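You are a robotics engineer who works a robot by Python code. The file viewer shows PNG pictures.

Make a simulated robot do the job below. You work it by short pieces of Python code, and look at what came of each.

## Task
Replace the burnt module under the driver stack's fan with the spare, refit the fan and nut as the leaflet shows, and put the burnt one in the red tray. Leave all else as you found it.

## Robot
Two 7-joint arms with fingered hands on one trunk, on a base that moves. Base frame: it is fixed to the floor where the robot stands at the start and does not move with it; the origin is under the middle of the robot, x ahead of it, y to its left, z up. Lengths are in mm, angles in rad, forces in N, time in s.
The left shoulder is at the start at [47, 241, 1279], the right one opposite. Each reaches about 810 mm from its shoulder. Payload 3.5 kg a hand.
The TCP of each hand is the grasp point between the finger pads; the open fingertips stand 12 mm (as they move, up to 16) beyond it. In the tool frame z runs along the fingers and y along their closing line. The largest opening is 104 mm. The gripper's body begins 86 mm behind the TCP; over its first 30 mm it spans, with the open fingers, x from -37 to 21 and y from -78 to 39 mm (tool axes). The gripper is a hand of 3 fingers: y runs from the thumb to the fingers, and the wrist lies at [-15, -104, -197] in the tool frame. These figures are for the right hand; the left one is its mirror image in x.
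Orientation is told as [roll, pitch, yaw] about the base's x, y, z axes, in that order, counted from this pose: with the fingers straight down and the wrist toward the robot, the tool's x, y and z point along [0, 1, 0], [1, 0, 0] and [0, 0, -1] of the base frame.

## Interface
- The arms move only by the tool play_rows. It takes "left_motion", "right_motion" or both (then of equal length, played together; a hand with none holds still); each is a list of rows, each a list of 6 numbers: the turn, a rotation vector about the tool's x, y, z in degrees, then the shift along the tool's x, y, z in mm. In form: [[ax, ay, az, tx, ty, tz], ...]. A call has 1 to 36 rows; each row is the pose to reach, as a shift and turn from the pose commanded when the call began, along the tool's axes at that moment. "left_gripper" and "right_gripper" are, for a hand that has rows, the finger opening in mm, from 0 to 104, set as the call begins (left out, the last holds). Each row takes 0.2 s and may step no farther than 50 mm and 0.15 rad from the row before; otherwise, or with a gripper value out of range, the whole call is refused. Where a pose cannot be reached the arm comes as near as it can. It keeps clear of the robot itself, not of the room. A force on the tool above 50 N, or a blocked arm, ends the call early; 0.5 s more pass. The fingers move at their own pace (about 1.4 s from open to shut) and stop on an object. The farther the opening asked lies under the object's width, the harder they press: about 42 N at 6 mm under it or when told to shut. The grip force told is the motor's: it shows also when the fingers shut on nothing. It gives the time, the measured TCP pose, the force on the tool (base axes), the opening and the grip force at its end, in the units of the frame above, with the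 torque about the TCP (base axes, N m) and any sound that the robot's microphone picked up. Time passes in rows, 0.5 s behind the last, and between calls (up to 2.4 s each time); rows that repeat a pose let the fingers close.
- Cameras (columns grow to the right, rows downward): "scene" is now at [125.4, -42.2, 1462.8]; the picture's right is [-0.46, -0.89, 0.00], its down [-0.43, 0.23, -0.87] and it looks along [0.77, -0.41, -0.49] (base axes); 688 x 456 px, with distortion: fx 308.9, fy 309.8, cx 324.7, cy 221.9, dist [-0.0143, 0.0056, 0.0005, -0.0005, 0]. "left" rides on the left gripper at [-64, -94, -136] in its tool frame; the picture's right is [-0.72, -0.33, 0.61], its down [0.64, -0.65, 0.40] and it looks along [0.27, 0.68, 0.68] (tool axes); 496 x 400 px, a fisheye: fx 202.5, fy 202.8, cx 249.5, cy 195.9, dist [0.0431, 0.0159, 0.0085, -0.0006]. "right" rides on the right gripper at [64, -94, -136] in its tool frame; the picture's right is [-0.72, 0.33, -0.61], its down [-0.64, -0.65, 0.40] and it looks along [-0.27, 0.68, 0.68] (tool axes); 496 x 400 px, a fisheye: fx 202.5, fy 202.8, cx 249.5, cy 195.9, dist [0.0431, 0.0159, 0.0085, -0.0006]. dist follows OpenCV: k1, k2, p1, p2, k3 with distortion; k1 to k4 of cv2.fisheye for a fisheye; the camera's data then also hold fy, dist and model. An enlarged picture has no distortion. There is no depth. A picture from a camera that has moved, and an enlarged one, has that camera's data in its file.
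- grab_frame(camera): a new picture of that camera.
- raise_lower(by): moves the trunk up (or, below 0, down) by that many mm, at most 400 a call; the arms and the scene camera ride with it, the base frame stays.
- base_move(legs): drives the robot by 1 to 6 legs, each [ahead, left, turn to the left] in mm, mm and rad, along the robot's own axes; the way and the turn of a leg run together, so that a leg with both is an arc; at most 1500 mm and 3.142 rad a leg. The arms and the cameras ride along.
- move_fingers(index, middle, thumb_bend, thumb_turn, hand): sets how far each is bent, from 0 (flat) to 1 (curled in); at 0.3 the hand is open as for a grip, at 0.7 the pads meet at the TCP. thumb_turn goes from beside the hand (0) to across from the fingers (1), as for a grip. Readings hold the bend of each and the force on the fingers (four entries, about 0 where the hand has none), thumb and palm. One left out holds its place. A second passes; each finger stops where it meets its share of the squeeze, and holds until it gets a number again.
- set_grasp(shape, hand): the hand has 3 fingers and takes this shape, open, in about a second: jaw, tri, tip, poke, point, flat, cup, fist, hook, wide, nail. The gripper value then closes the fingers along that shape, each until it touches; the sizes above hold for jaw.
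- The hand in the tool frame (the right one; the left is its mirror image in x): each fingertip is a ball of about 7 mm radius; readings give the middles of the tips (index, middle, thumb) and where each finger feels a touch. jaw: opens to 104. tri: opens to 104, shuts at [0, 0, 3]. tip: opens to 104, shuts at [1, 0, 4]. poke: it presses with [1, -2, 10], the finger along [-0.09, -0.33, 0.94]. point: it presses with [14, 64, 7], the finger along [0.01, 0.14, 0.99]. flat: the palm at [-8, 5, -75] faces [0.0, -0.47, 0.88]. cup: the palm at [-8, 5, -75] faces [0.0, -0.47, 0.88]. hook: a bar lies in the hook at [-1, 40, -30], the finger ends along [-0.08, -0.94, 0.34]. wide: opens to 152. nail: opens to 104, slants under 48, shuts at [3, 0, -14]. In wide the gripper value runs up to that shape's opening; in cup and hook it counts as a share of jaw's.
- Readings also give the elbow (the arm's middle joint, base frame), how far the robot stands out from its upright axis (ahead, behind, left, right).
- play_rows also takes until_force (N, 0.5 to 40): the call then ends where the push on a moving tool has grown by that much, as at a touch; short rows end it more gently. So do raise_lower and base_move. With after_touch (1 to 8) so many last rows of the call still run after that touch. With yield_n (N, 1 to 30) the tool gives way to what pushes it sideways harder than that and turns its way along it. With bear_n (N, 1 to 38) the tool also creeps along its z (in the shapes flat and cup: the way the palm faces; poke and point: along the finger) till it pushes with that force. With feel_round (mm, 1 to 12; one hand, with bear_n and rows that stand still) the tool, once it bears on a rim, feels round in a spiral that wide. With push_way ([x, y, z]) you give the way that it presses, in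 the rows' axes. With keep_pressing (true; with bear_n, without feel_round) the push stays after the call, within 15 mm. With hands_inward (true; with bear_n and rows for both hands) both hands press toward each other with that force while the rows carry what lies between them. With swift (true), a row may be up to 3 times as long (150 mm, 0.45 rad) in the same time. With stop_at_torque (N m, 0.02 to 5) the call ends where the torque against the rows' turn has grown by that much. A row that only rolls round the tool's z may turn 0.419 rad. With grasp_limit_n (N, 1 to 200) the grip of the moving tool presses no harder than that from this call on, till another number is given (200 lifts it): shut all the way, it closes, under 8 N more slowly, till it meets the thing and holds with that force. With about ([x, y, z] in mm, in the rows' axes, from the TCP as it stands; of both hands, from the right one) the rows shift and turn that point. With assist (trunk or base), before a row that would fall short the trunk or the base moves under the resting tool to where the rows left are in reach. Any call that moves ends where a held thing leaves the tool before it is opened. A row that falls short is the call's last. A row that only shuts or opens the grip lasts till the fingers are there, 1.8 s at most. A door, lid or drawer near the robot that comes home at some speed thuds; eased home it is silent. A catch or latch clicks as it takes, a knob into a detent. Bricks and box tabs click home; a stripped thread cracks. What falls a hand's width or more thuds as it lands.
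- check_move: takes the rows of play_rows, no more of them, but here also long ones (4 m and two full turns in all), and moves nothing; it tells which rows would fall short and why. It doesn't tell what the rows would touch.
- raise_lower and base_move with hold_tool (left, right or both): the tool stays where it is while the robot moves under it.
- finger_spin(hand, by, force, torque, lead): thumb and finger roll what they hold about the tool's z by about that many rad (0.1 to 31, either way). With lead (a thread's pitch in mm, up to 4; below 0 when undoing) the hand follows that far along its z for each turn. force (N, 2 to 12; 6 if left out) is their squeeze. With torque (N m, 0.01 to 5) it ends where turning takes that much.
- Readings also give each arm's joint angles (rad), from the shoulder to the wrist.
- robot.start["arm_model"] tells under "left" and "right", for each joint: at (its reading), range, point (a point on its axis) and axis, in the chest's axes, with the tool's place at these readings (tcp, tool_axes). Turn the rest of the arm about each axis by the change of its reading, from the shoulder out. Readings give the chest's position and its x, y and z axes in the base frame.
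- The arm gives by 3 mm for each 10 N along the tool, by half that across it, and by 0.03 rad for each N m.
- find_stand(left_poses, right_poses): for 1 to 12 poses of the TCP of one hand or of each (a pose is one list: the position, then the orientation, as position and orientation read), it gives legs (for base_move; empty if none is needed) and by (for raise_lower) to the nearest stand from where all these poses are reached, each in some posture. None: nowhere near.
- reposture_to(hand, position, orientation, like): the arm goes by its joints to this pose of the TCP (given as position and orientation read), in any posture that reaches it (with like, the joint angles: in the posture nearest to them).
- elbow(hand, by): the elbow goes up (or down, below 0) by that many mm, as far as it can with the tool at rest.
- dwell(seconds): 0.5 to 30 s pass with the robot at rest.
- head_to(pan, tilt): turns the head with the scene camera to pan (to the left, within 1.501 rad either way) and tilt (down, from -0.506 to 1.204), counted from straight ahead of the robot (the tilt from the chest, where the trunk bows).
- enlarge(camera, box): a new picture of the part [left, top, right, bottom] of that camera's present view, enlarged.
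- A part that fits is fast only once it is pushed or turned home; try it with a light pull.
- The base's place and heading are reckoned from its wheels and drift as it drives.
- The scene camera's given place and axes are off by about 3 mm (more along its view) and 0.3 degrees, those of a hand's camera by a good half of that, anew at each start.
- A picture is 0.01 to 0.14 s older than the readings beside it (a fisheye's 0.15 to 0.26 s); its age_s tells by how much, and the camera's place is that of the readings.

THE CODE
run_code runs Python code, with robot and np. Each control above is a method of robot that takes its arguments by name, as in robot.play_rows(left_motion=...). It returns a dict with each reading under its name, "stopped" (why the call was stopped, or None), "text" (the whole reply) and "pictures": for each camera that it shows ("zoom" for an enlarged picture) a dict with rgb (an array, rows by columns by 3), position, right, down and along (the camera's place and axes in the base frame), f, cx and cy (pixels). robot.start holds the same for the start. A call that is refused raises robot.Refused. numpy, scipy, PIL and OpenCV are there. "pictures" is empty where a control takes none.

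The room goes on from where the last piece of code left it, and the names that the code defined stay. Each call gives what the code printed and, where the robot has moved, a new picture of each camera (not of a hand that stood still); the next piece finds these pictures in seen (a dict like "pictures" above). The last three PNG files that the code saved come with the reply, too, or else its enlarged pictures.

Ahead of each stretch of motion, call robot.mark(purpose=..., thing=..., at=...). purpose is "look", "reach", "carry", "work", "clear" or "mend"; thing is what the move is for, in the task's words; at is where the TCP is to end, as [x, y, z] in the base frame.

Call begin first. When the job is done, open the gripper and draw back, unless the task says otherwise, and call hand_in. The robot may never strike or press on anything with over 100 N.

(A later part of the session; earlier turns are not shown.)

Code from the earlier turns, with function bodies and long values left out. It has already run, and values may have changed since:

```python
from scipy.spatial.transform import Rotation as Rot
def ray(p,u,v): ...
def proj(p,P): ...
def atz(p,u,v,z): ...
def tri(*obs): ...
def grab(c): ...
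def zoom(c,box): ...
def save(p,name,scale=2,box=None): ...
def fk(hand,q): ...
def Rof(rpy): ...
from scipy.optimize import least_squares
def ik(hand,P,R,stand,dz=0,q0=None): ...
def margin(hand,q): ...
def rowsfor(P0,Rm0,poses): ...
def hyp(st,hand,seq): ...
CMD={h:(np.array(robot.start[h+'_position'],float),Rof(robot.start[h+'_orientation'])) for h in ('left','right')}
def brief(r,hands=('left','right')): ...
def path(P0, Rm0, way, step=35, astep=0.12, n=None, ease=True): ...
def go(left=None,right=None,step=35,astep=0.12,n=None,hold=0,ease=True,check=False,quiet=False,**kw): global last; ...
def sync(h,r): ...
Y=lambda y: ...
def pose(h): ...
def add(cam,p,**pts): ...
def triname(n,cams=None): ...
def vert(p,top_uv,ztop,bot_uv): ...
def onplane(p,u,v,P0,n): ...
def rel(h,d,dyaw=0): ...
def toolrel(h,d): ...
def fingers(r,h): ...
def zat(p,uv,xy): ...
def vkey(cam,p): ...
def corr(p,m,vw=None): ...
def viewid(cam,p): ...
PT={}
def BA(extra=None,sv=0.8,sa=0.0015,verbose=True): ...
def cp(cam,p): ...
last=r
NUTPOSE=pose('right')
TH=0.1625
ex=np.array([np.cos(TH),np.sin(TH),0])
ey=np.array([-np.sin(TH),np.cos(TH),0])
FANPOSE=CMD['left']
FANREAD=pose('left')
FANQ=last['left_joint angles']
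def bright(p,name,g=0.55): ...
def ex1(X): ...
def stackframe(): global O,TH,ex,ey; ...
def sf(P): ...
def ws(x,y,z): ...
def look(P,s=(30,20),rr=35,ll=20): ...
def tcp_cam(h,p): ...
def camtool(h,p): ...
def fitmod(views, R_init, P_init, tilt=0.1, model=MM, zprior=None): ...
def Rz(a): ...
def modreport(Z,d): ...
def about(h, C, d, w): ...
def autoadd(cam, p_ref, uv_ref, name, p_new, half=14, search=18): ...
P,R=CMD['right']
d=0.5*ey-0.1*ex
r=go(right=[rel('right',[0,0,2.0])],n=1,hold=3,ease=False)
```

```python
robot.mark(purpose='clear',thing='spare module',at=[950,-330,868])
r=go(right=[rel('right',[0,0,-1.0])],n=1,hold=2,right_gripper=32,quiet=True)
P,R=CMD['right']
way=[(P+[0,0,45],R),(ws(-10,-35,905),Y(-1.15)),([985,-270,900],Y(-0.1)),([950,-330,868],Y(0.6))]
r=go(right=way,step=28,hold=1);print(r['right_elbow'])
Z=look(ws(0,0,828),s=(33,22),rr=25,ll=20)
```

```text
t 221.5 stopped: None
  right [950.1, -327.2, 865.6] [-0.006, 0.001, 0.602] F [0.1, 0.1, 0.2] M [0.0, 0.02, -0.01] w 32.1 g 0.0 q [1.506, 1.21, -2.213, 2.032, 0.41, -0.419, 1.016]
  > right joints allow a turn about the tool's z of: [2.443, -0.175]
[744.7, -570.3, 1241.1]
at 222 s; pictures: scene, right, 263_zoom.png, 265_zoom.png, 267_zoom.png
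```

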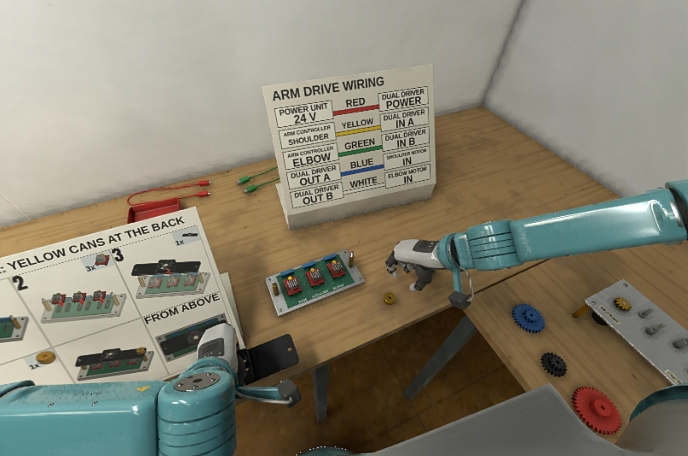

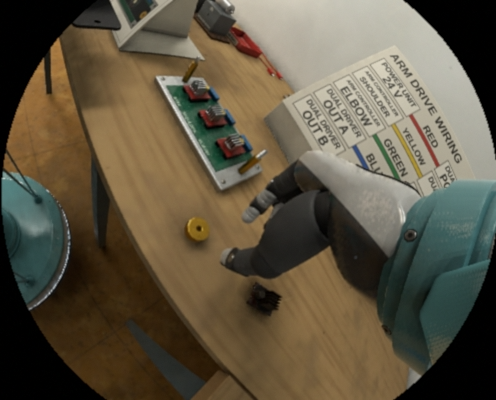

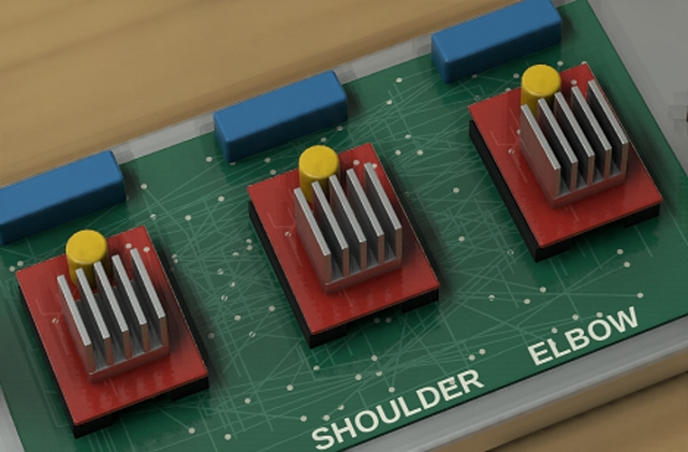

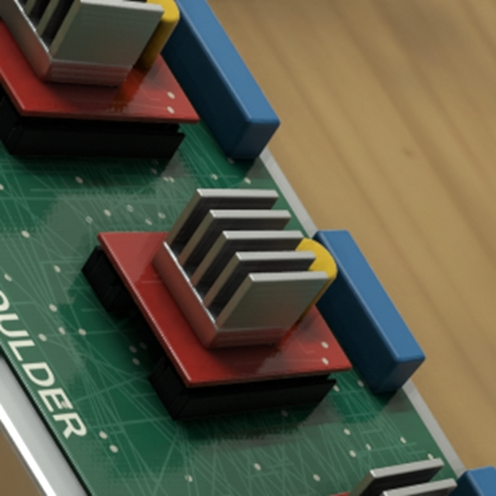

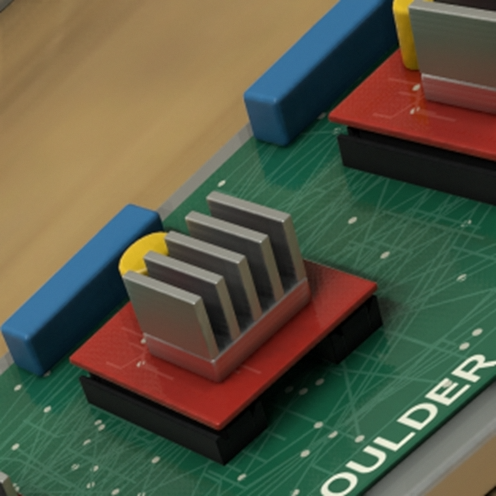

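```python
robot.mark(purpose='carry',thing='fan',at=FANPOSE[0].tolist())
P,R=FANPOSE
way=[([915,-115,903],R),([995,-152,903],R),(P+[0,0,31],R),(P+[0,0,20],R)]
go(left=way,check=True,step=28)
r=go(left=way,step=28,hold=2);fingers(r,'left');print('ref',FANREAD[0],FANPOSE[0],FANQ)
a=zoom('left',[320,150,372,202])
u,v=proj(grab('right'),PT['pinL']+[0,0,5]);b=zoom('right',[u-18,v-18,u+18,v+18])
u,v=proj(grab('right'),PT['stud']+[0,0,0]);c=zoom('right',[u-18,v-18,u+18,v+18])
bright(a,'a.png',0.7);bright(b,'b.png',0.7);bright(c,'c.png',0.7)
```

```text
13 rows every row is in reach
left fingertips at the last pose, as now bent (base frame): [[1058.0, -156.0, 884.0], [1055.0, -139.0, 884.0], [998.0, -160.0, 885.0]]
t 224.6 stopped: None
  left [1030.3, -155.6, 888.4] [-0.002, 0.001, 0.161] F [-0.4, -1.4, -1.5] M [0.02, 0.02, -0.02] w 42.6 g 16.2 q [1.072, -0.192, -1.511, 1.166, 0.339, -1.452, 1.534]
  > left joints allow a turn about the tool's z of: [1.92, -0.349]
  tips [[-5.3, 26.6, 4.0], [11.1, 28.5, 4.9], [-0.1, -31.6, 2.9]] ff [9.6, 6.0, 0.0, 0.0, 15.9, 0.0] ['left_touch: [[-6.7, 21.8, 4.1], [11.0, 22.3, 3.5], [0.0, -27.0, 3.4]]']
ref [1029.7 -154.1  869.5] [1029.26032151 -153.78287367  867.        ] [0.993, -0.206, -1.47, 1.101, 0.248, -1.405, 1.499]
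at 225 s; pictures: scene, left, a.png, b.png, c.png
```

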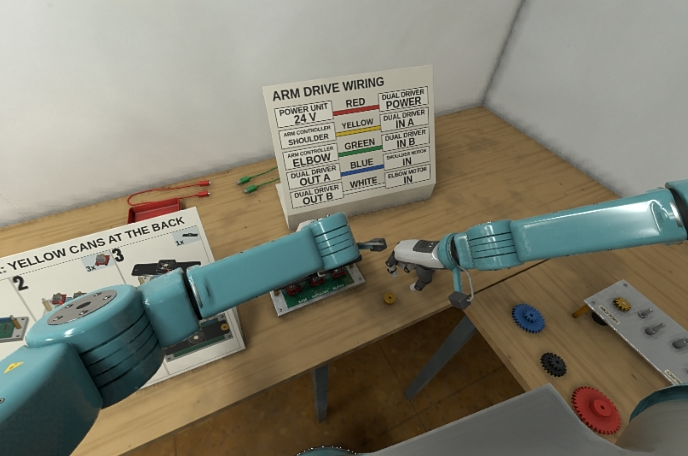

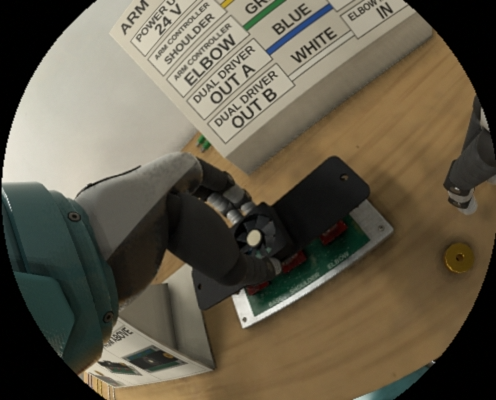

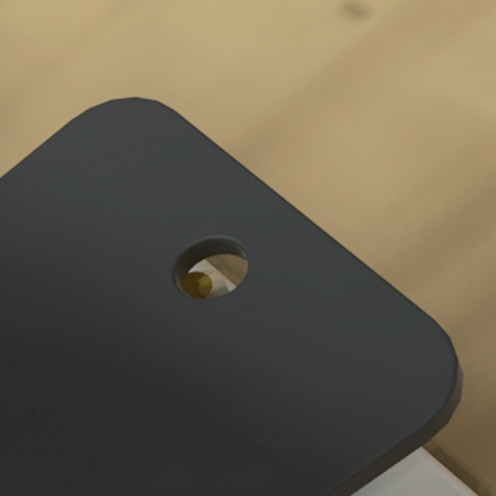

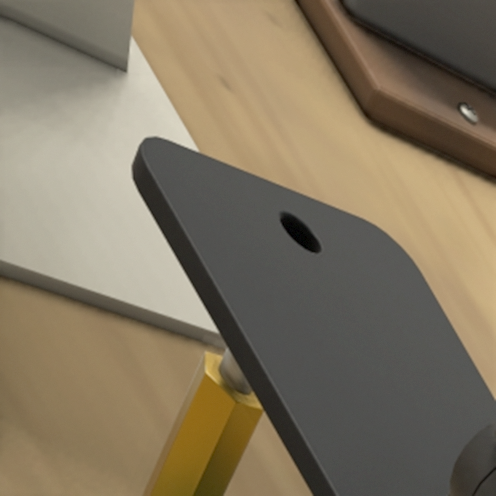

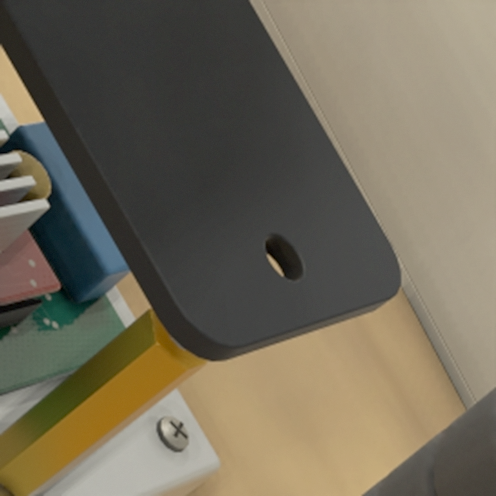

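```python
d=zoom('left',[180,262,270,338]);e=zoom('left',[335,195,400,260]);f=zoom('right',[150,65,280,195])
for nm,p in (('left',d),('left',e),('right',f)): print([(n,proj(cp(nm,p),PT[n]).round().tolist()) for n in ['sFL','sFR','sBR','gFL','gFR'] if (0<proj(cp(nm,p),PT[n])).all() and (proj(cp(nm,p),PT[n])<496).all()])
bright(d,'a.png',0.7);bright(e,'b.png',0.9);bright(f,'c.png',0.9)
```

```text
[('sFL', [361.0, 336.0]), ('gFL', [412.0, 317.0])]
[('sFR', [325.0, 238.0]), ('gFR', [252.0, 310.0])]
[('sFL', [84.0, 68.0]), ('sFR', [308.0, 447.0]), ('sBR', [415.0, 407.0]), ('gFL', [96.0, 98.0]), ('gFR', [283.0, 416.0])]
at 225 s; pictures: a.png, b.png, c.png
```

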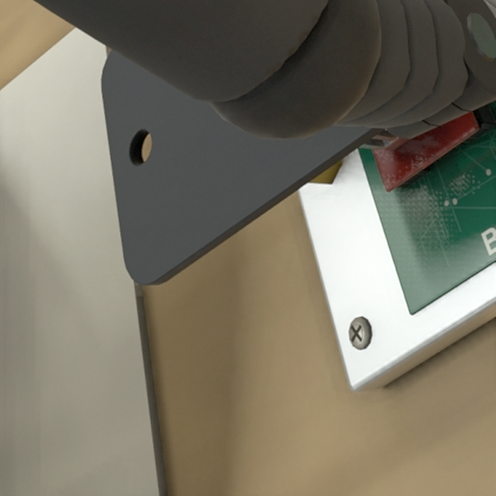

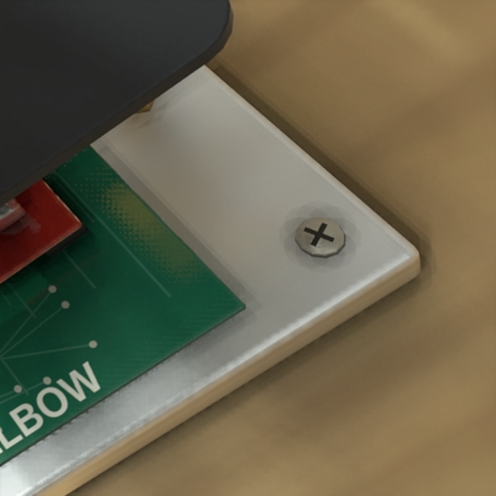

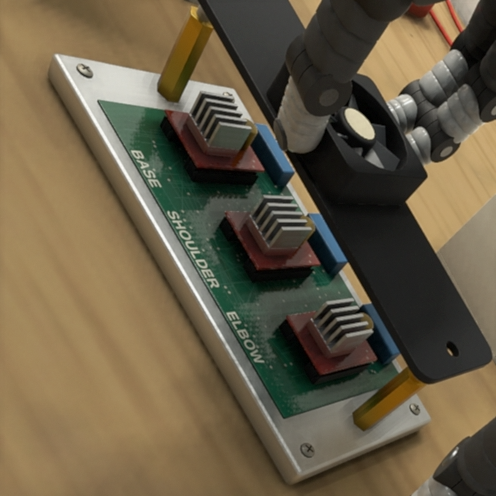

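```python
add('left',d,sFL=(357,333),gFL=(411,314),lFL=(387,190));add('left',e,sFR=(319,234),gFR=(246,308),rFR=(82,224))
add('right',f,sFL=(85.5,69.5),sFR=(308.5,450),sBR=(416,409),gFL=(97,100),gFR=(283,418),rFL=(287,316),rFR=(319,376),lFL=(165,110));add('right',c,sBR=(177.5,430.5))
BA(ex1,verbose=False);stackframe()
HR,e1=tri((cp('left',a),211,267),(cp('right',c),285,257));HL,e2=tri((cp('left',d),140,147),(cp('right',b),301,232))
print('HR',sf(HR),e1,'HL',sf(HL),e2,np.linalg.norm(HR-HL));print(sf(PT['stud']),sf(PT['pinL']))
print('hub',sf(atz(cp('right',f),358.5,124,889.5)))
```

```text
HR [ -3.55 -93.31 875.  ] [0.0, 0.0] HL [ -2.44  89.45 878.4 ] [0.1, 0.1] 182.79907001951622
[-3.0000e-02 -9.1760e+01  8.6863e+02] [-4.0000e-02  9.1980e+01  8.6292e+02]
hub [-1.470e+00 -4.200e-01  8.895e+02]
at 225 s; pictures: none, as the robot has not moved
```

```python
T=about('left',HR,3.45*ex+1.7*ey+[0,0,-1.0],np.array([0,0,0.006])-0.015*ex)
r=go(left=[T],n=2,hold=1,quiet=True)
r=go(left=[rel('left',[0,0,-21])],step=2.2,ease=False,until_force=5);fingers(r,'left');print(sf(pose('left')[0]),sf(FANREAD[0]))
a=zoom('left',[320,150,372,202])
u,v=proj(grab('right'),PT['pinL']+[0,0,-3]);b=zoom('right',[u-18,v-18,u+18,v+18])
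u,v=proj(grab('right'),PT['stud']+[0,0,-8]);c=zoom('right',[u-18,v-18,u+18,v+18])
bright(a,'a.png',0.7);bright(b,'b.png',0.7);bright(c,'c.png',0.7)
```

```text
t 228.2 stopped: stopped in row 10 (left hand): the force on the tool changed by as much as was asked; the commanded pose now lies on the row's line, as far along as the tool got
  left [1031.8, -152.1, 868.6] [-0.021, -0.004, 0.167] F [0.8, 0.2, 1.4] M [-0.04, 0.01, 0.0] w 42.7 g 16.0 q [1.037, -0.19, -1.52, 1.117, 0.304, -1.389, 1.548]
  > left joints allow a turn about the tool's z of: [1.222, -0.349]
  > stopped in row 10 (left hand): the force on the tool changed by as much as was asked; the commanded pose now lies on the row's line, as far along as the tool got
  tips [[-7.1, 26.7, 4.6], [11.4, 28.1, 2.2], [-0.1, -31.6, 2.9]] ff [10.0, 5.9, 0.0, 0.0, 16.3, 0.0] ['left_touch: [[-6.1, 23.1, 3.6], [11.0, 22.7, 4.4], [-0.5, -26.7, 3.2]]']
[3.270e+00 1.300e-01 8.686e+02] [  0.88  -1.5  869.5 ]
at 228 s; pictures: scene, left, a.png, b.png, c.png
```

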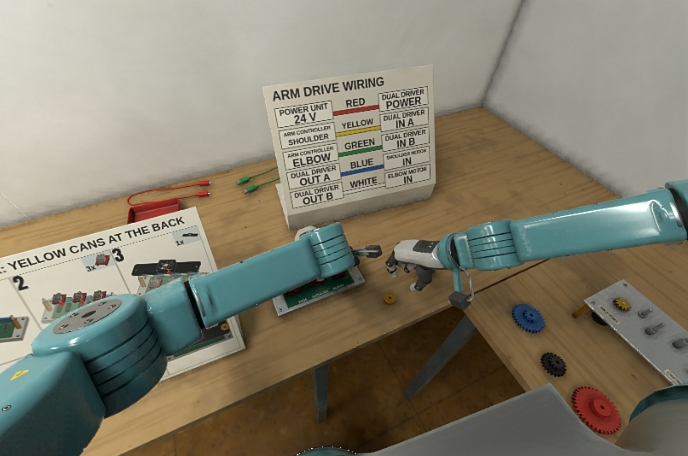

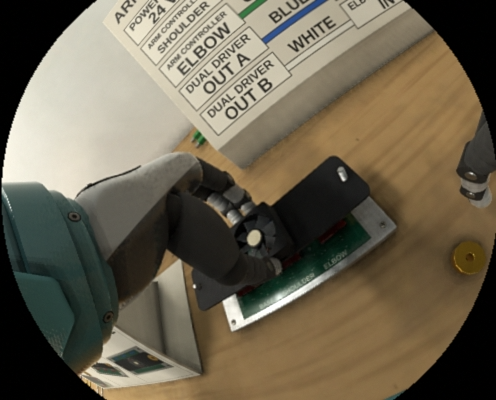

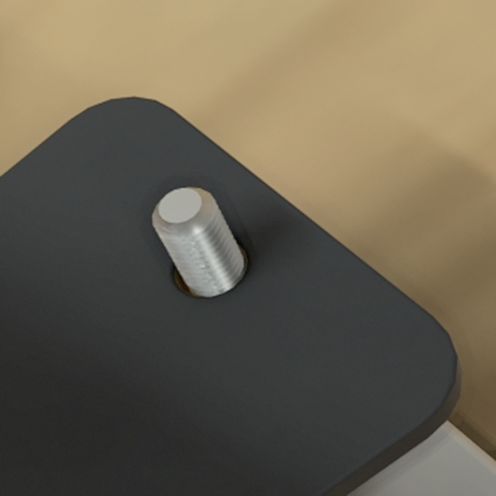

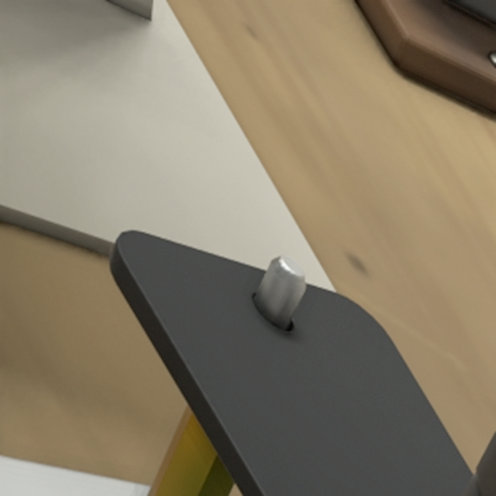

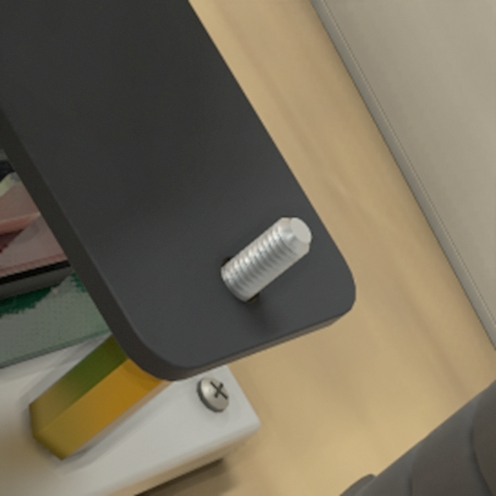

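```python
u,v=proj(grab('right'),[944,-301,814]);zn=zoom('right',[u-20,v-20,u+20,v+20])
u,v=proj(grab('scene'),[944,-301,814]);zs=zoom('scene',[u-18,v-12,u+18,v+12])
robot.mark(purpose='clear',thing='fan',at=[862,20,925])
r=go(left=[rel('left',[0,0,0])],n=1,hold=2,left_gripper=68,quiet=True)
P,R=CMD['left']
way=[(P+[0,0,32],R),([985,-145,920],Y(TH)),([915,-95,925],Y(TH)),([862,20,925],Y(TH))]
r=go(left=way,step=30,hold=1)
za=zoom('scene',[258,240,372,320])
```

```text
t 233.1 stopped: None
  left [862.8, 18.9, 925.4] [-0.003, 0.001, 0.164] F [-0.3, 0.7, 0.0] M [-0.02, 0.0, 0.02] w 67.9 g 0.1 q [0.944, 0.45, -1.606, 2.323, 0.229, -1.925, 1.761]
  > left joints allow a turn about the tool's z of: [1.571, -0.873]
at 233 s; pictures: scene, left, 289_zoom.png, 291_zoom.png, 294_zoom.png
```

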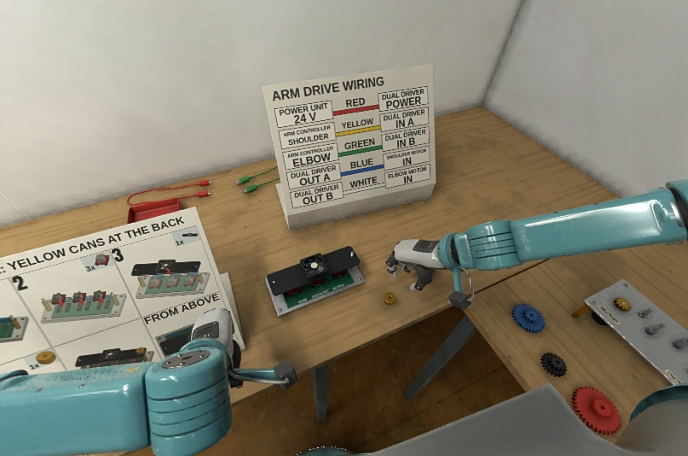

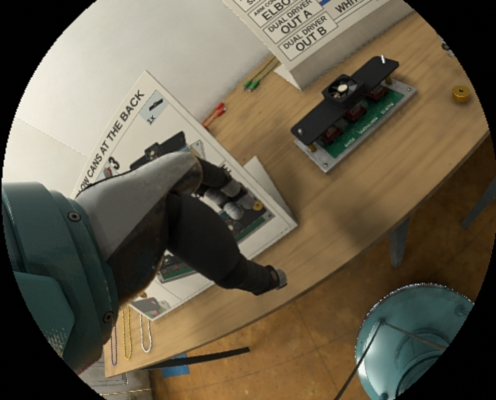

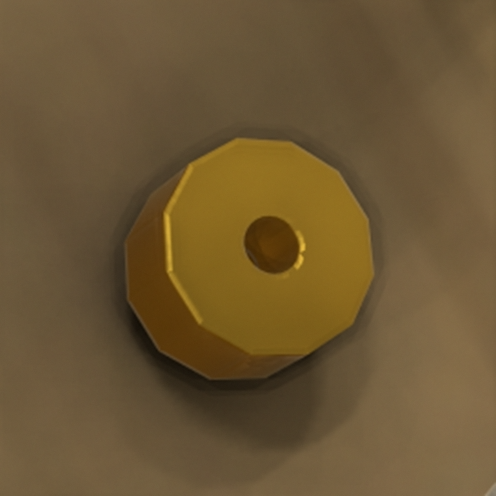

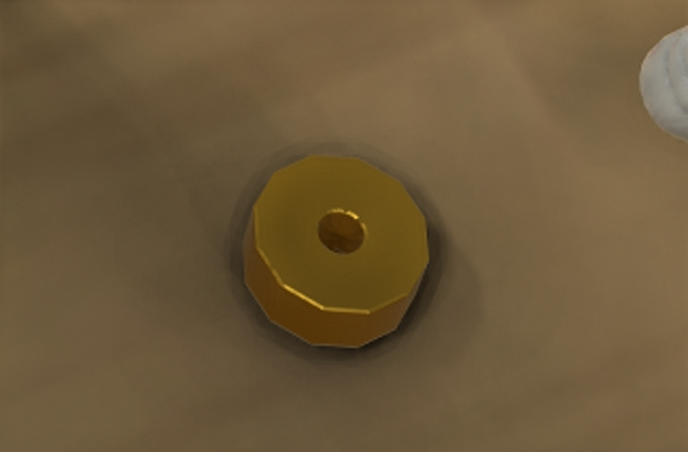

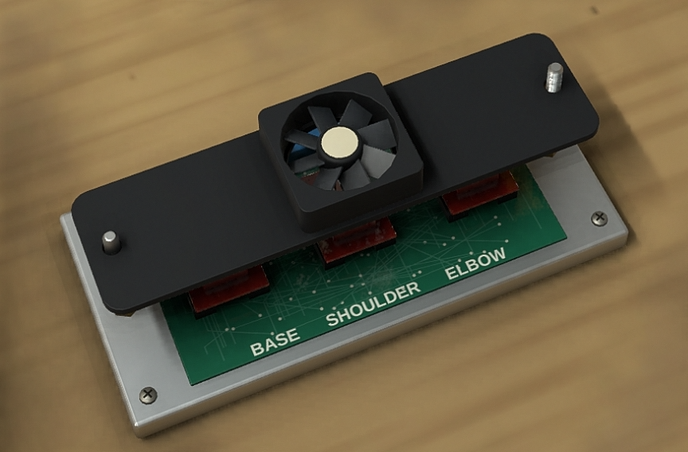

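```python
u,v=proj(grab('right'),PT['pinL']+[0,0,-3]);b=zoom('right',[u-18,v-18,u+18,v+18])
u,v=proj(grab('right'),PT['stud']+[0,0,-8]);c=zoom('right',[u-18,v-18,u+18,v+18])
u,v=proj(grab('left'),ws(0,0,835));d=zoom('left',[u-70,v-70,u+70,v+70])
bright(b,'a.png',0.7);bright(c,'b.png',0.7);bright(d,'c.png',0.8)
A=cp('right',zn);G=cp('scene',zs)
print(tri((A,271.5,244),(G,341,231)),atz(A,271.5,244,813.8),atz(G,341,231,813.8),NUTPOSE[0])
print([atz(A,*uv,813.8).round(1) for uv in [(240,139),(294,144),(369,221),(374,275),(252,357),(167,214)]])
c0=atz(A,271.5,244,813.8)
print([round(float(np.arctan2(*(atz(A,*uv,813.8)-c0)[[1,0]])%(np.pi/6)),2) for uv in [(240,139),(294,144),(369,221),(374,275),(252,357),(167,214)]])
print(vert(A,(167,214),813.8,(125,245)),vert(G,(323,310),813.8,(313,345)))
```

```text
(array([ 942.1, -300.8,  816.7]), [0.5, 0.5]) [ 943.26016703 -300.27289     813.8       ] [ 943.88524147 -301.95870591  813.8       ] [ 945.5 -299.7  816. ]
[array([ 944.5, -287.4,  813.8]), array([ 950.9, -289.8,  813.8]), array([ 956.5, -301.4,  813.8]), array([ 954.3, -307.7,  813.8]), array([ 935.9, -311.6,  813.8]), array([ 932.6, -293.4,  813.8])]
[0.43, 0.42, 0.44, 0.46, 0.47, 0.47]
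(array([ 932.6, -293.4,  813.8]), np.float64(801.9), np.float64(0.7)) (array([ 932.7, -294.6,  813.8]), np.float64(802.8), np.float64(1.8))
at 233 s; pictures: a.png, b.png, c.png
```

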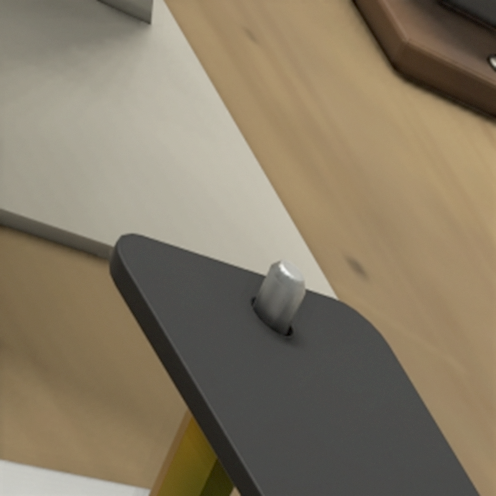

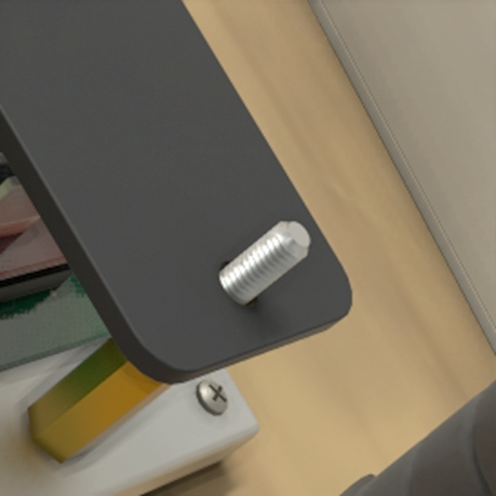

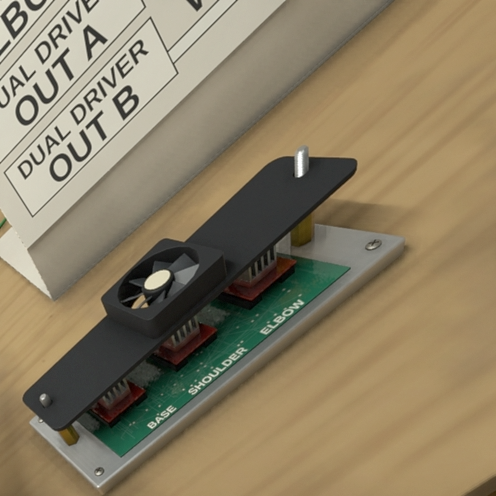

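```python
print('plate top',zat(cp('right',c),(239,283),PT['stud'][:2]),zat(cp('right',b),(272,316),PT['pinL'][:2]))
YN=0.71
off=CMD['right'][0]-(pose('right')[0]+tcp_cam('right',zn))/2;print('cmd offset',off)
NP=np.array([943.4,-300.6,0])+0.0*np.array([np.cos(YN),np.sin(YN),0])
robot.mark(purpose='reach',thing='nut',at=[943.4,-300.6,814])
r=go(right=[(NP+off+[0,-6,850],Y(YN)),(NP+off+[0,0,835],Y(YN)),(NP+off+[0,0,822],Y(YN))],step=14,right_gripper=40)
r=go(right=[(NP+off+[0,0,811],Y(YN))],step=2.5,ease=False,until_force=3.5);fingers(r,'right')
Z=look([943.4,-300.6,812],s=(24,16),rr=35,ll=None)
```

```text
plate top (855.6, 5.4) (855.15, 6.1)
cmd offset [ 0.63855961 -2.61492446  1.36441829]
t 234.7 stopped: None
  right [942.9, -300.5, 821.5] [-0.007, 0.004, 0.71] F [-0.1, 0.6, -0.7] M [0.0, -0.01, 0.01] w 38.3 g 0.1 q [1.314, 1.093, -2.121, 1.916, 0.271, -0.363, 1.059]
  > right joints allow a turn about the tool's z of: [2.618, -0.349]
t 236.1 stopped: None
  right [945.6, -300.4, 812.2] [-0.008, 0.002, 0.709] F [0.4, -0.5, 2.1] M [0.05, -0.05, 0.02] w 38.2 g 0.0 q [1.271, 1.077, -2.093, 1.883, 0.241, -0.353, 1.079]
  > right joints allow a turn about the tool's z of: [2.618, -5.236]
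  tips [[0.3, 26.3, 4.3], [-8.5, -3.9, -47.7], [0.0, -27.6, 2.9]] ff [2.5, 0.0, 0.0, 0.1, 0.1, 0.0] ['right_touch: [[2.4, 29.8, 11.6], -, -]']
at 236 s; pictures: scene, right, 305_zoom.png, 307_zoom.png
```

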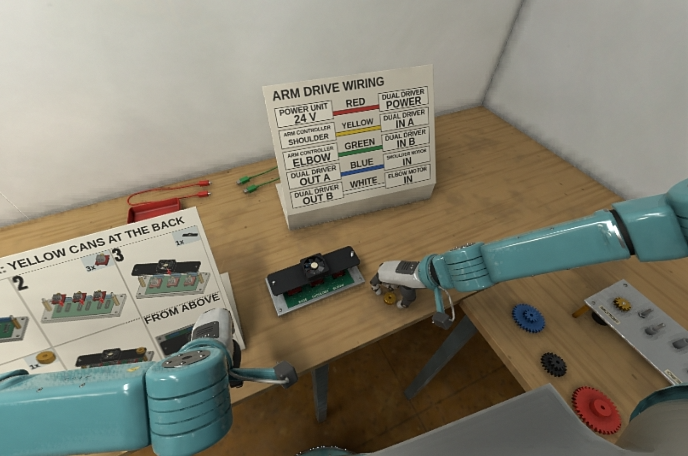

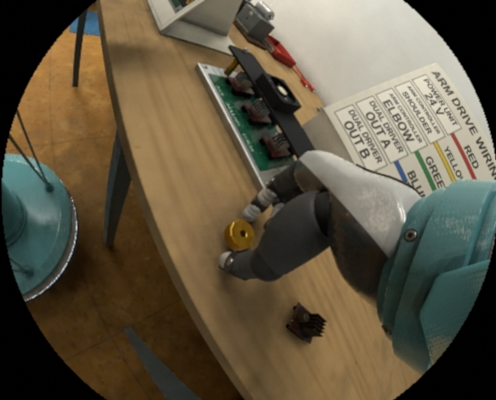

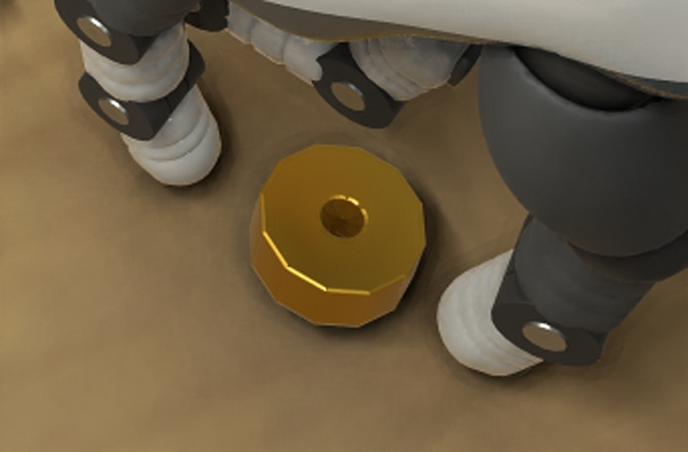

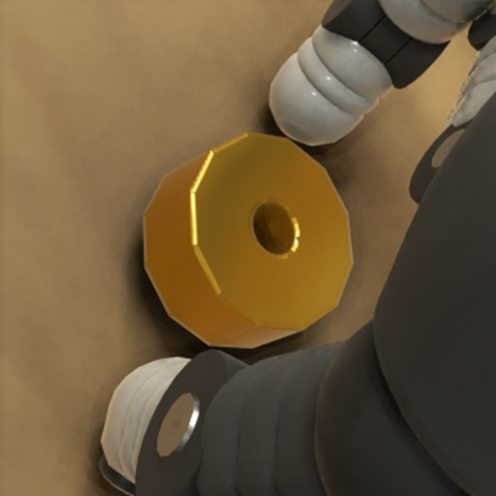

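```python
ct=camtool('right',Z['right'])
def nutfit(p,hole,verts,z0=0):
    # nut top face: 12-gon of radius 13; returns centre and normal in p's frame
    def f(x):
        C=x[:3];R=Rot.from_rotvec([x[3],x[4],0]).as_matrix();n=R[:,2];e=[]
        w=onplane(p,*hole,C,n)-C;e+=list(w/0.15)
        V=[R.T@(onplane(p,*uv,C,n)-C) for uv in verts]
        a=np.array([np.arctan2(v[1],v[0]) for v in V]);a0=np.angle(np.mean(np.exp(12j*a)))/12
        for v,aa in zip(V,a):
            k=a0+np.round((aa-a0)/(np.pi/6))*np.pi/6;e+=list((v[:2]-13*np.array([np.cos(k),np.sin(k)]))/0.15)
        return np.r_[e,x[3:]/0.2]
    s=least_squares(f,np.r_[atz(p,*hole,z0),0,0],x_scale=[1,1,1,.05,.05]);return s.x[:3].round(2),s.x[3:].round(3),round(s.cost,1)
print(atz(ct,276,228,-1.0),nutfit(ct,(276,228),[(247,133),(288,140),(325,170),(350,215),(353,264),(337,306),(301,329),(218,293),(194,244),(192,193),(211,150)]))
```

```text
[ 0.53582224  1.11212326 -1.        ] (array([ 1.17,  0.15, -2.05]), array([-0.011, -0.012]), np.float64(8.1))
at 236 s; pictures: none, as the robot has not moved
```

```python
r=go(right=[toolrel('right',[0.8,0,-1.6])],n=1,hold=5,right_gripper=14,grasp_limit_n=10);fingers(r,'right')
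ST=PT['stud'].copy();print(ST)
robot.mark(purpose='carry',thing='nut',at=[ST[0],ST[1],877])
P,R=CMD['right'];off=CMD['right'][0]-(pose('right')[0]+tcp_cam('right',grab('right')))/2;print(off)
YN2=0.9
way=[(P+[0,0,30],R),([985,-278,890],Y(0.8)),(np.r_[ST[:2],898]+off+[-10,-5,0],Y(YN2)),(np.r_[ST[:2],884]+off,Y(YN2))]
go(right=way,check=True,step=22)
r=go(right=way,step=22,hold=2);fingers(r,'right')
Z=look(ST+[0,0,6],s=(24,16),rr=35,ll=16)
```

```text
t 237.8 stopped: None
  right [945.0, -299.8, 812.8] [-0.008, 0.004, 0.709] F [0.5, 0.6, -0.5] M [-0.01, -0.02, -0.02] w 21.7 g 9.9 q [1.269, 1.075, -2.091, 1.887, 0.241, -0.358, 1.079]
  > right joints allow a turn about the tool's z of: [2.618, -5.236]
  tips [[1.5, 18.3, 4.0], [-8.4, -3.2, -56.5], [-0.3, -16.8, 2.3]] ff [8.9, 0.0, 0.1, 0.0, 8.2, 0.0] ['right_touch: [[1.3, 13.5, 4.5], -, [-1.6, -12.2, 3.1]]']
[1043.52321917 -243.29194934  868.63083808]
[-0.68849834 -2.23155129  1.59370259]
10 rows every row is in reach
right fingertips at the last pose, as now bent (base frame): [[1053.0, -228.0, 880.0], [1047.0, -249.0, 940.0], [1032.0, -256.0, 881.0]]
t 240.6 stopped: None
  right [1041.7, -243.2, 883.2] [-0.005, 0.006, 0.897] F [0.8, 0.0, -1.0] M [0.01, 0.03, -0.01] w 21.4 g 10.6 q [1.592, 0.824, -2.171, 1.67, 1.33, -0.3, 0.155]
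  > right joints allow a turn about the tool's z of: [0.0, 0.0]
  tips [[1.5, 18.3, 4.0], [-8.1, -1.8, -58.8], [-0.3, -16.8, 2.3]] ff [8.2, 0.0, 0.1, 0.1, 8.2, 0.1] ['right_touch: [[0.9, 12.9, 4.3], -, [-0.4, -12.9, 3.5]]']
at 241 s; pictures: scene, right, 314_zoom.png, 316_zoom.png, 318_zoom.png
```

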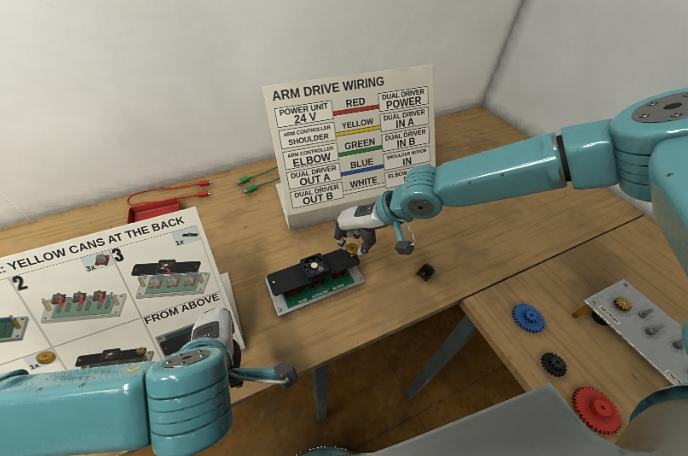

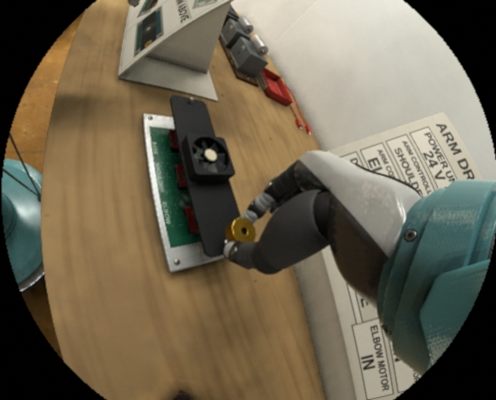

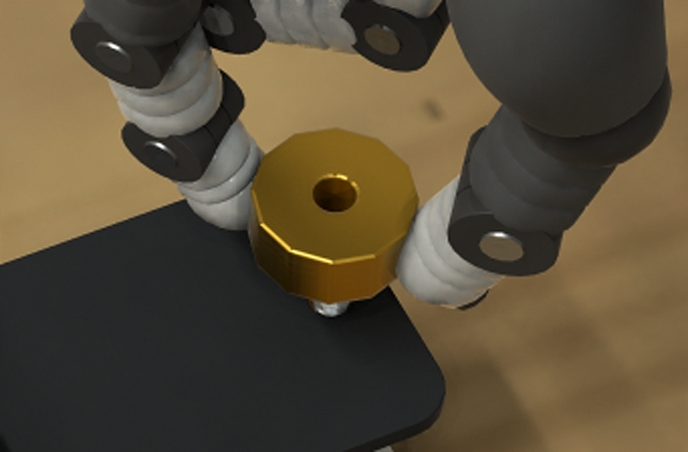

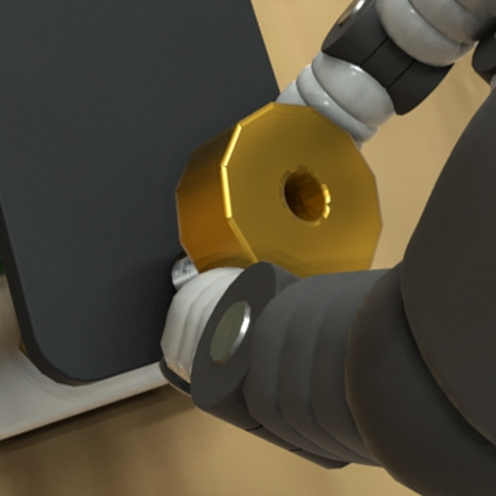

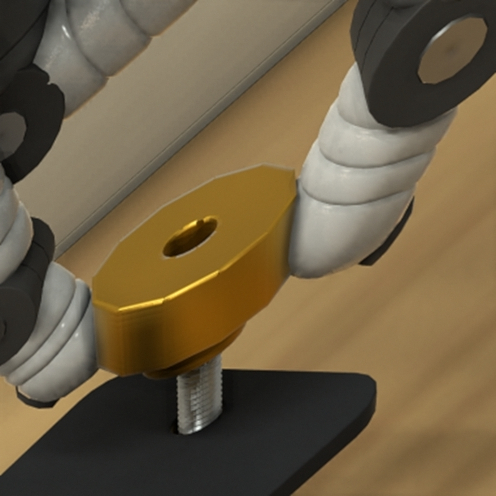

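```python
print(last['right_elbow'])
u,v=proj(grab('left'),ws(0,0,835));d=zoom('left',[u-70,v-70,u+70,v+70])
za=zoom('scene',[258,240,372,320]);f=zoom('right',[125,90,255,285])
for nm,p in (('left',d),('scene',za),('right',f)): print([(n,proj(cp(nm,p),PT[n]).round().tolist()) for n in ['sFL','sFR','sBR','gFL','gFR','pinL']])
```

```text
[835.0, -494.8, 1250.8]
[('sFL', [98.0, 470.0]), ('sFR', [373.0, 242.0]), ('sBR', [255.0, 222.0]), ('gFL', [120.0, 456.0]), ('gFR', [351.0, 267.0]), ('pinL', [43.0, 397.0])]
[('sFL', [149.0, 395.0]), ('sFR', [600.0, 218.0]), ('sBR', [514.0, 70.0]), ('gFL', [192.0, 385.0]), ('gFR', [568.0, 239.0]), ('pinL', [111.0, 238.0])]
[('sFL', [168.0, 87.0]), ('sFR', [240.0, 419.0]), ('sBR', [373.0, 380.0]), ('gFL', [167.0, 109.0]), ('gFR', [226.0, 387.0]), ('pinL', [269.0, 47.0])]
at 241 s; pictures: 321_zoom.png, 322_zoom.png, 323_zoom.png
```

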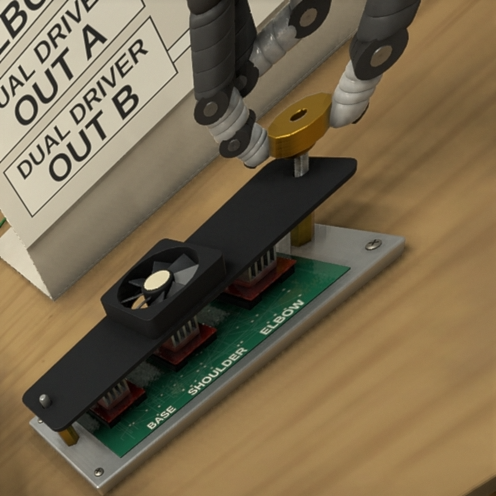

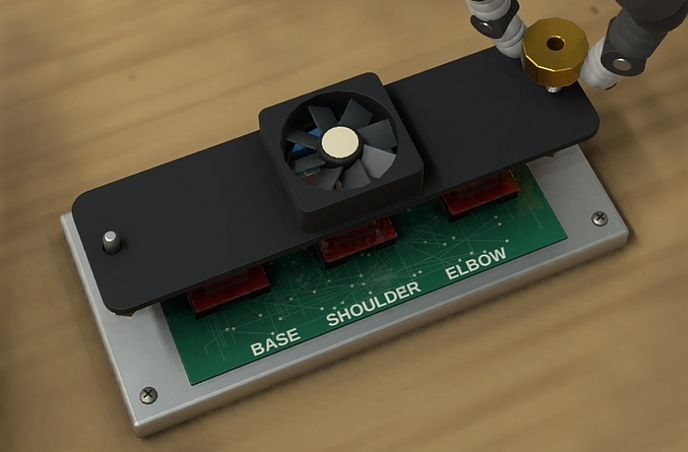

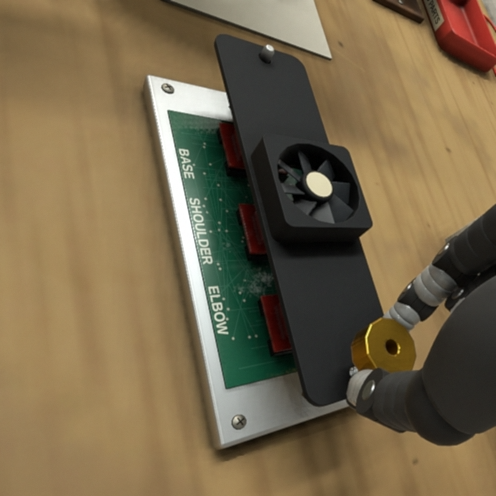

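```python
add('left',d,sFL=(98.5,471),sFR=(373.5,244),gFL=(121,457),gFR=(351,268),pinL=(44,397),stud=(303,147.5),hub=(157,280))
add('scene',za,sFL=(148.5,395),sFR=(599.5,218),gFL=(191,385),gFR=(568,237),pinL=(110.5,237))
add('right',f,sFL=(167.5,88.5),sFR=(239.5,421),gFL=(167,110),gFR=(225,389),pinL=(269,48))
BA(ex1,verbose=False);stackframe();ST=PT['stud'].copy()
A=cp('right',Z['right']);G=cp('scene',Z['scene']);Lc=cp('left',Z['left'])
N,e=tri((A,307,195),(G,336,192),(Lc,190,236));print('nut top',sf(N),e,'stud',sf(ST))
print(nutfit(A,(307,195),[(276,102),(315,107),(353,137),(378,180),(381,229),(228,217),(224,164),(241,120)],884))
print(nutfit(G,(336,192),[(333,128),(375,137),(407,162),(418,197),(407,230),(375,255),(331,262),(291,250),(262,222),(252,188),(263,157),(294,135)],884))
print('hole at plate',zat(Lc,(200,424),ST[:2]))
print('body bottom',vert(Lc,(164,302),N[2],(167,365)))
for z in (866,868,870,872): print(z,[proj(Lc,np.r_[N[:2],z]+8*np.array([np.cos(a),np.sin(a),0])).round() for a in (2.55,2.55-1.2,2.55+1.2)])
print(N-pose('right')[0])
```

```text
nut top [ -1.9  -88.74 888.  ] [0.2, 0.4, 0.3] stud [-4.0000e-02 -9.1760e+01  8.6859e+02]
(array([1040.51, -240.94,  888.66]), array([0.006, 0.014]), np.float64(9.5))
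(array([1047.41, -243.49,  878.78]), array([-0.018, -0.   ]), np.float64(19.7))
hole at plate (854.15, 0.9)
body bottom (array([1031.4, -229.8,  888. ]), np.float64(878.1), np.float64(1.4))
866 [array([194., 401.]), array([138., 408.]), array([252., 356.])]
868 [array([194., 389.]), array([138., 397.]), array([252., 343.])]
870 [array([194., 378.]), array([137., 386.]), array([252., 331.])]
872 [array([194., 366.]), array([137., 374.]), array([252., 319.])]
[-0.5  2.5  4.8]
at 241 s; pictures: none, as the robot has not moved
```

```python
P,R=CMD['right']
for y in (2.3,1.4,0.4,-0.6,-1.5): print(y,end=' ');go(right=[(P,Y(y))],check=True)
go(right=[(P+[0,0,-12],R)],check=True)
```

```text
2.3 15 rows every row is in reach
right fingertips at the last pose, as now bent (base frame): [[1030.0, -230.0, 880.0], [1050.0, -238.0, 943.0], [1054.0, -255.0, 881.0]]
1.4 6 rows every row is in reach
right fingertips at the last pose, as now bent (base frame): [[1045.0, -225.0, 880.0], [1050.0, -245.0, 943.0], [1040.0, -259.0, 881.0]]
0.4 6 rows every row is in reach
right fingertips at the last pose, as now bent (base frame): [[1059.0, -235.0, 880.0], [1044.0, -250.0, 943.0], [1027.0, -249.0, 881.0]]
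-0.6 16 rows every row is in reach
right fingertips at the last pose, as now bent (base frame): [[1058.0, -252.0, 880.0], [1037.0, -248.0, 943.0], [1029.0, -233.0, 881.0]]
-1.5 24 rows every row is in reach
right fingertips at the last pose, as now bent (base frame): [[1045.0, -260.0, 880.0], [1035.0, -241.0, 943.0], [1042.0, -225.0, 881.0]]
2 rows every row is in reach
right fingertips at the last pose, as now bent (base frame): [[1053.0, -228.0, 868.0], [1048.0, -249.0, 931.0], [1032.0, -256.0, 869.0]]
at 241 s; pictures: scene
```

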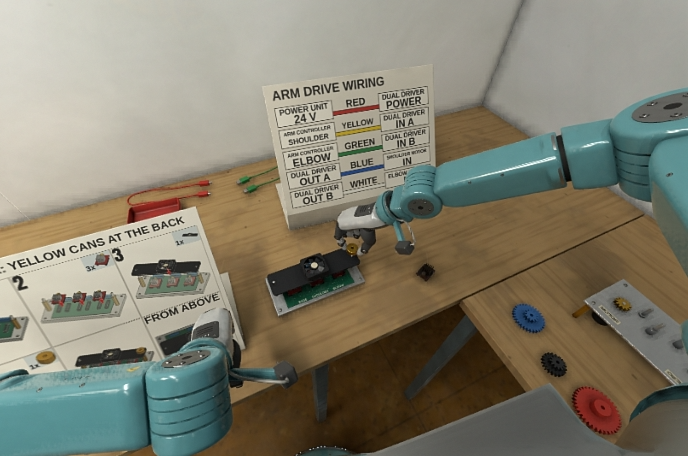

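```python
r=robot.elbow(hand='right',by=-200);last=r;brief(r,('right',));print(r['right_elbow'],r['chest position']);fingers(r,'right')
Z=look(ST+[0,0,6],s=(24,16),rr=None,ll=16)
```

```text
t 243.1 stopped: None
  right [1041.3, -243.4, 882.8] [-0.003, 0.005, 0.904] F [-1.1, -0.5, -0.8] M [0.01, -0.02, 0.0] w 21.3 g 10.4 q [0.489, 0.595, -0.494, 1.663, 0.958, -1.155, -0.419]
[738.0, -452.0, 1053.7] [571.6, -64.0, 1278.4]
  tips [[1.5, 18.3, 4.0], [-8.1, -1.8, -58.8], [-0.3, -16.8, 2.3]] ff [8.1, 0.0, 0.1, 0.0, 8.0, 0.0] ['right_touch: [[1.2, 14.5, 4.1], -, [0.2, -11.1, 3.3]]']
at 243 s; pictures: scene, 333_zoom.png, 335_zoom.png
```

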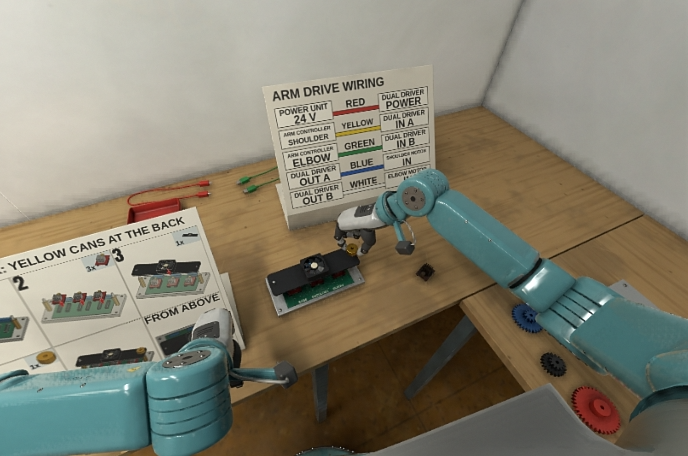

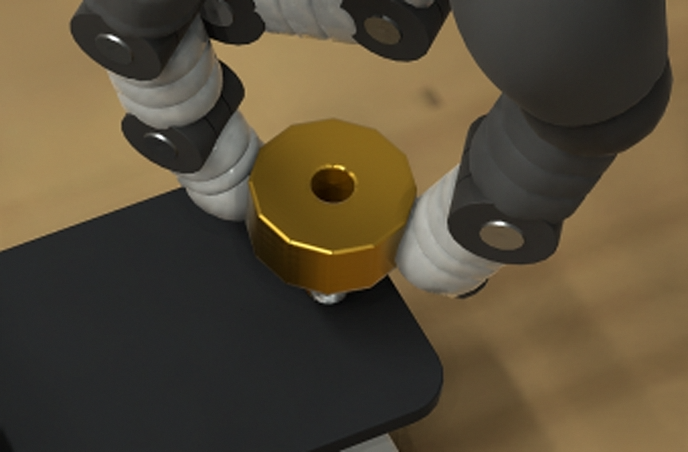

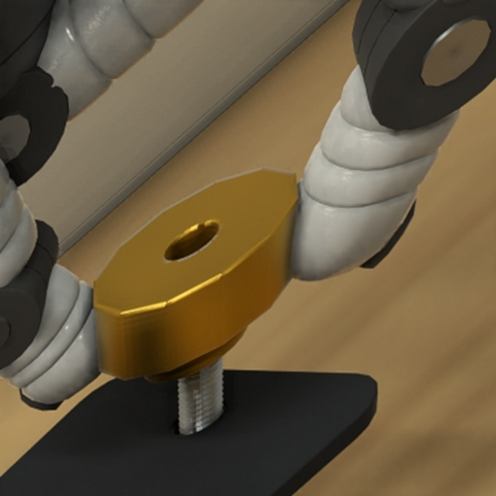

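```python
r=go(right=[rel('right',1.95*ex-2.85*ey+[0,0,-1.2])],n=2,hold=2,until_force=5);fingers(r,'right')
Z=look(ST+[0,0,6],s=(24,16),rr=35,ll=16)
f0=f;f=zoom('right',[125,90,255,285]);za0=za;za=zoom('scene',[258,240,372,320])
for n,uv in dict(sFL=(167.5,88.5),sFR=(239.5,421),gFL=(167,110),gFR=(225,389),pinL=(269,48)).items(): print(autoadd('right',f0,uv,n,f,half=10))
for n,uv in dict(sFL=(148.5,395),sFR=(599.5,218),gFL=(191,385),gFR=(568,237),pinL=(110.5,237)).items(): print(autoadd('scene',za0,uv,n,za))
BA(ex1,verbose=False);stackframe();ST=PT['stud'].copy()
save(Z['scene'],'a.png',1);save(Z['right'],'b.png',1);save(Z['left'],'c.png',1)
```

```text
t 244.1 stopped: None
  right [1045.3, -244.9, 882.1] [-0.004, 0.005, 0.904] F [0.7, 0.2, -0.2] M [0.01, 0.0, 0.04] w 21.3 g 10.1 q [0.496, 0.595, -0.494, 1.649, 0.963, -1.155, -0.429]
  > right joints allow a turn about the tool's z of: [3.84, -2.443]
  tips [[1.5, 18.3, 4.0], [-8.1, -1.8, -58.8], [-0.3, -16.8, 2.3]] ff [8.0, 0.1, 0.0, 0.1, 8.0, 0.0] ['right_touch: [[1.1, 13.7, 4.3], -, [-0.6, -10.9, 3.6]]']
('sFL', array([165.2,  81.8]), 0.98)
('sFR', array([233.8, 414.4]), 0.97)
('gFL', array([163.8, 103.7]), 0.99)
('gFR', array([218.7, 382.3]), 0.99)
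('pinL', array([266.9,  42.6]), 0.91)
('sFL', array([148.9, 395.3]), 0.98)
('sFR', array([599.5, 218.7]), 0.96)
('gFL', array([190.6, 385.6]), 0.98)
('gFR', array([567.3, 238.1]), 0.98)
('pinL', array([110.9, 237.9]), 0.99)
at 244 s; pictures: scene, right, a.png, b.png, c.png
```

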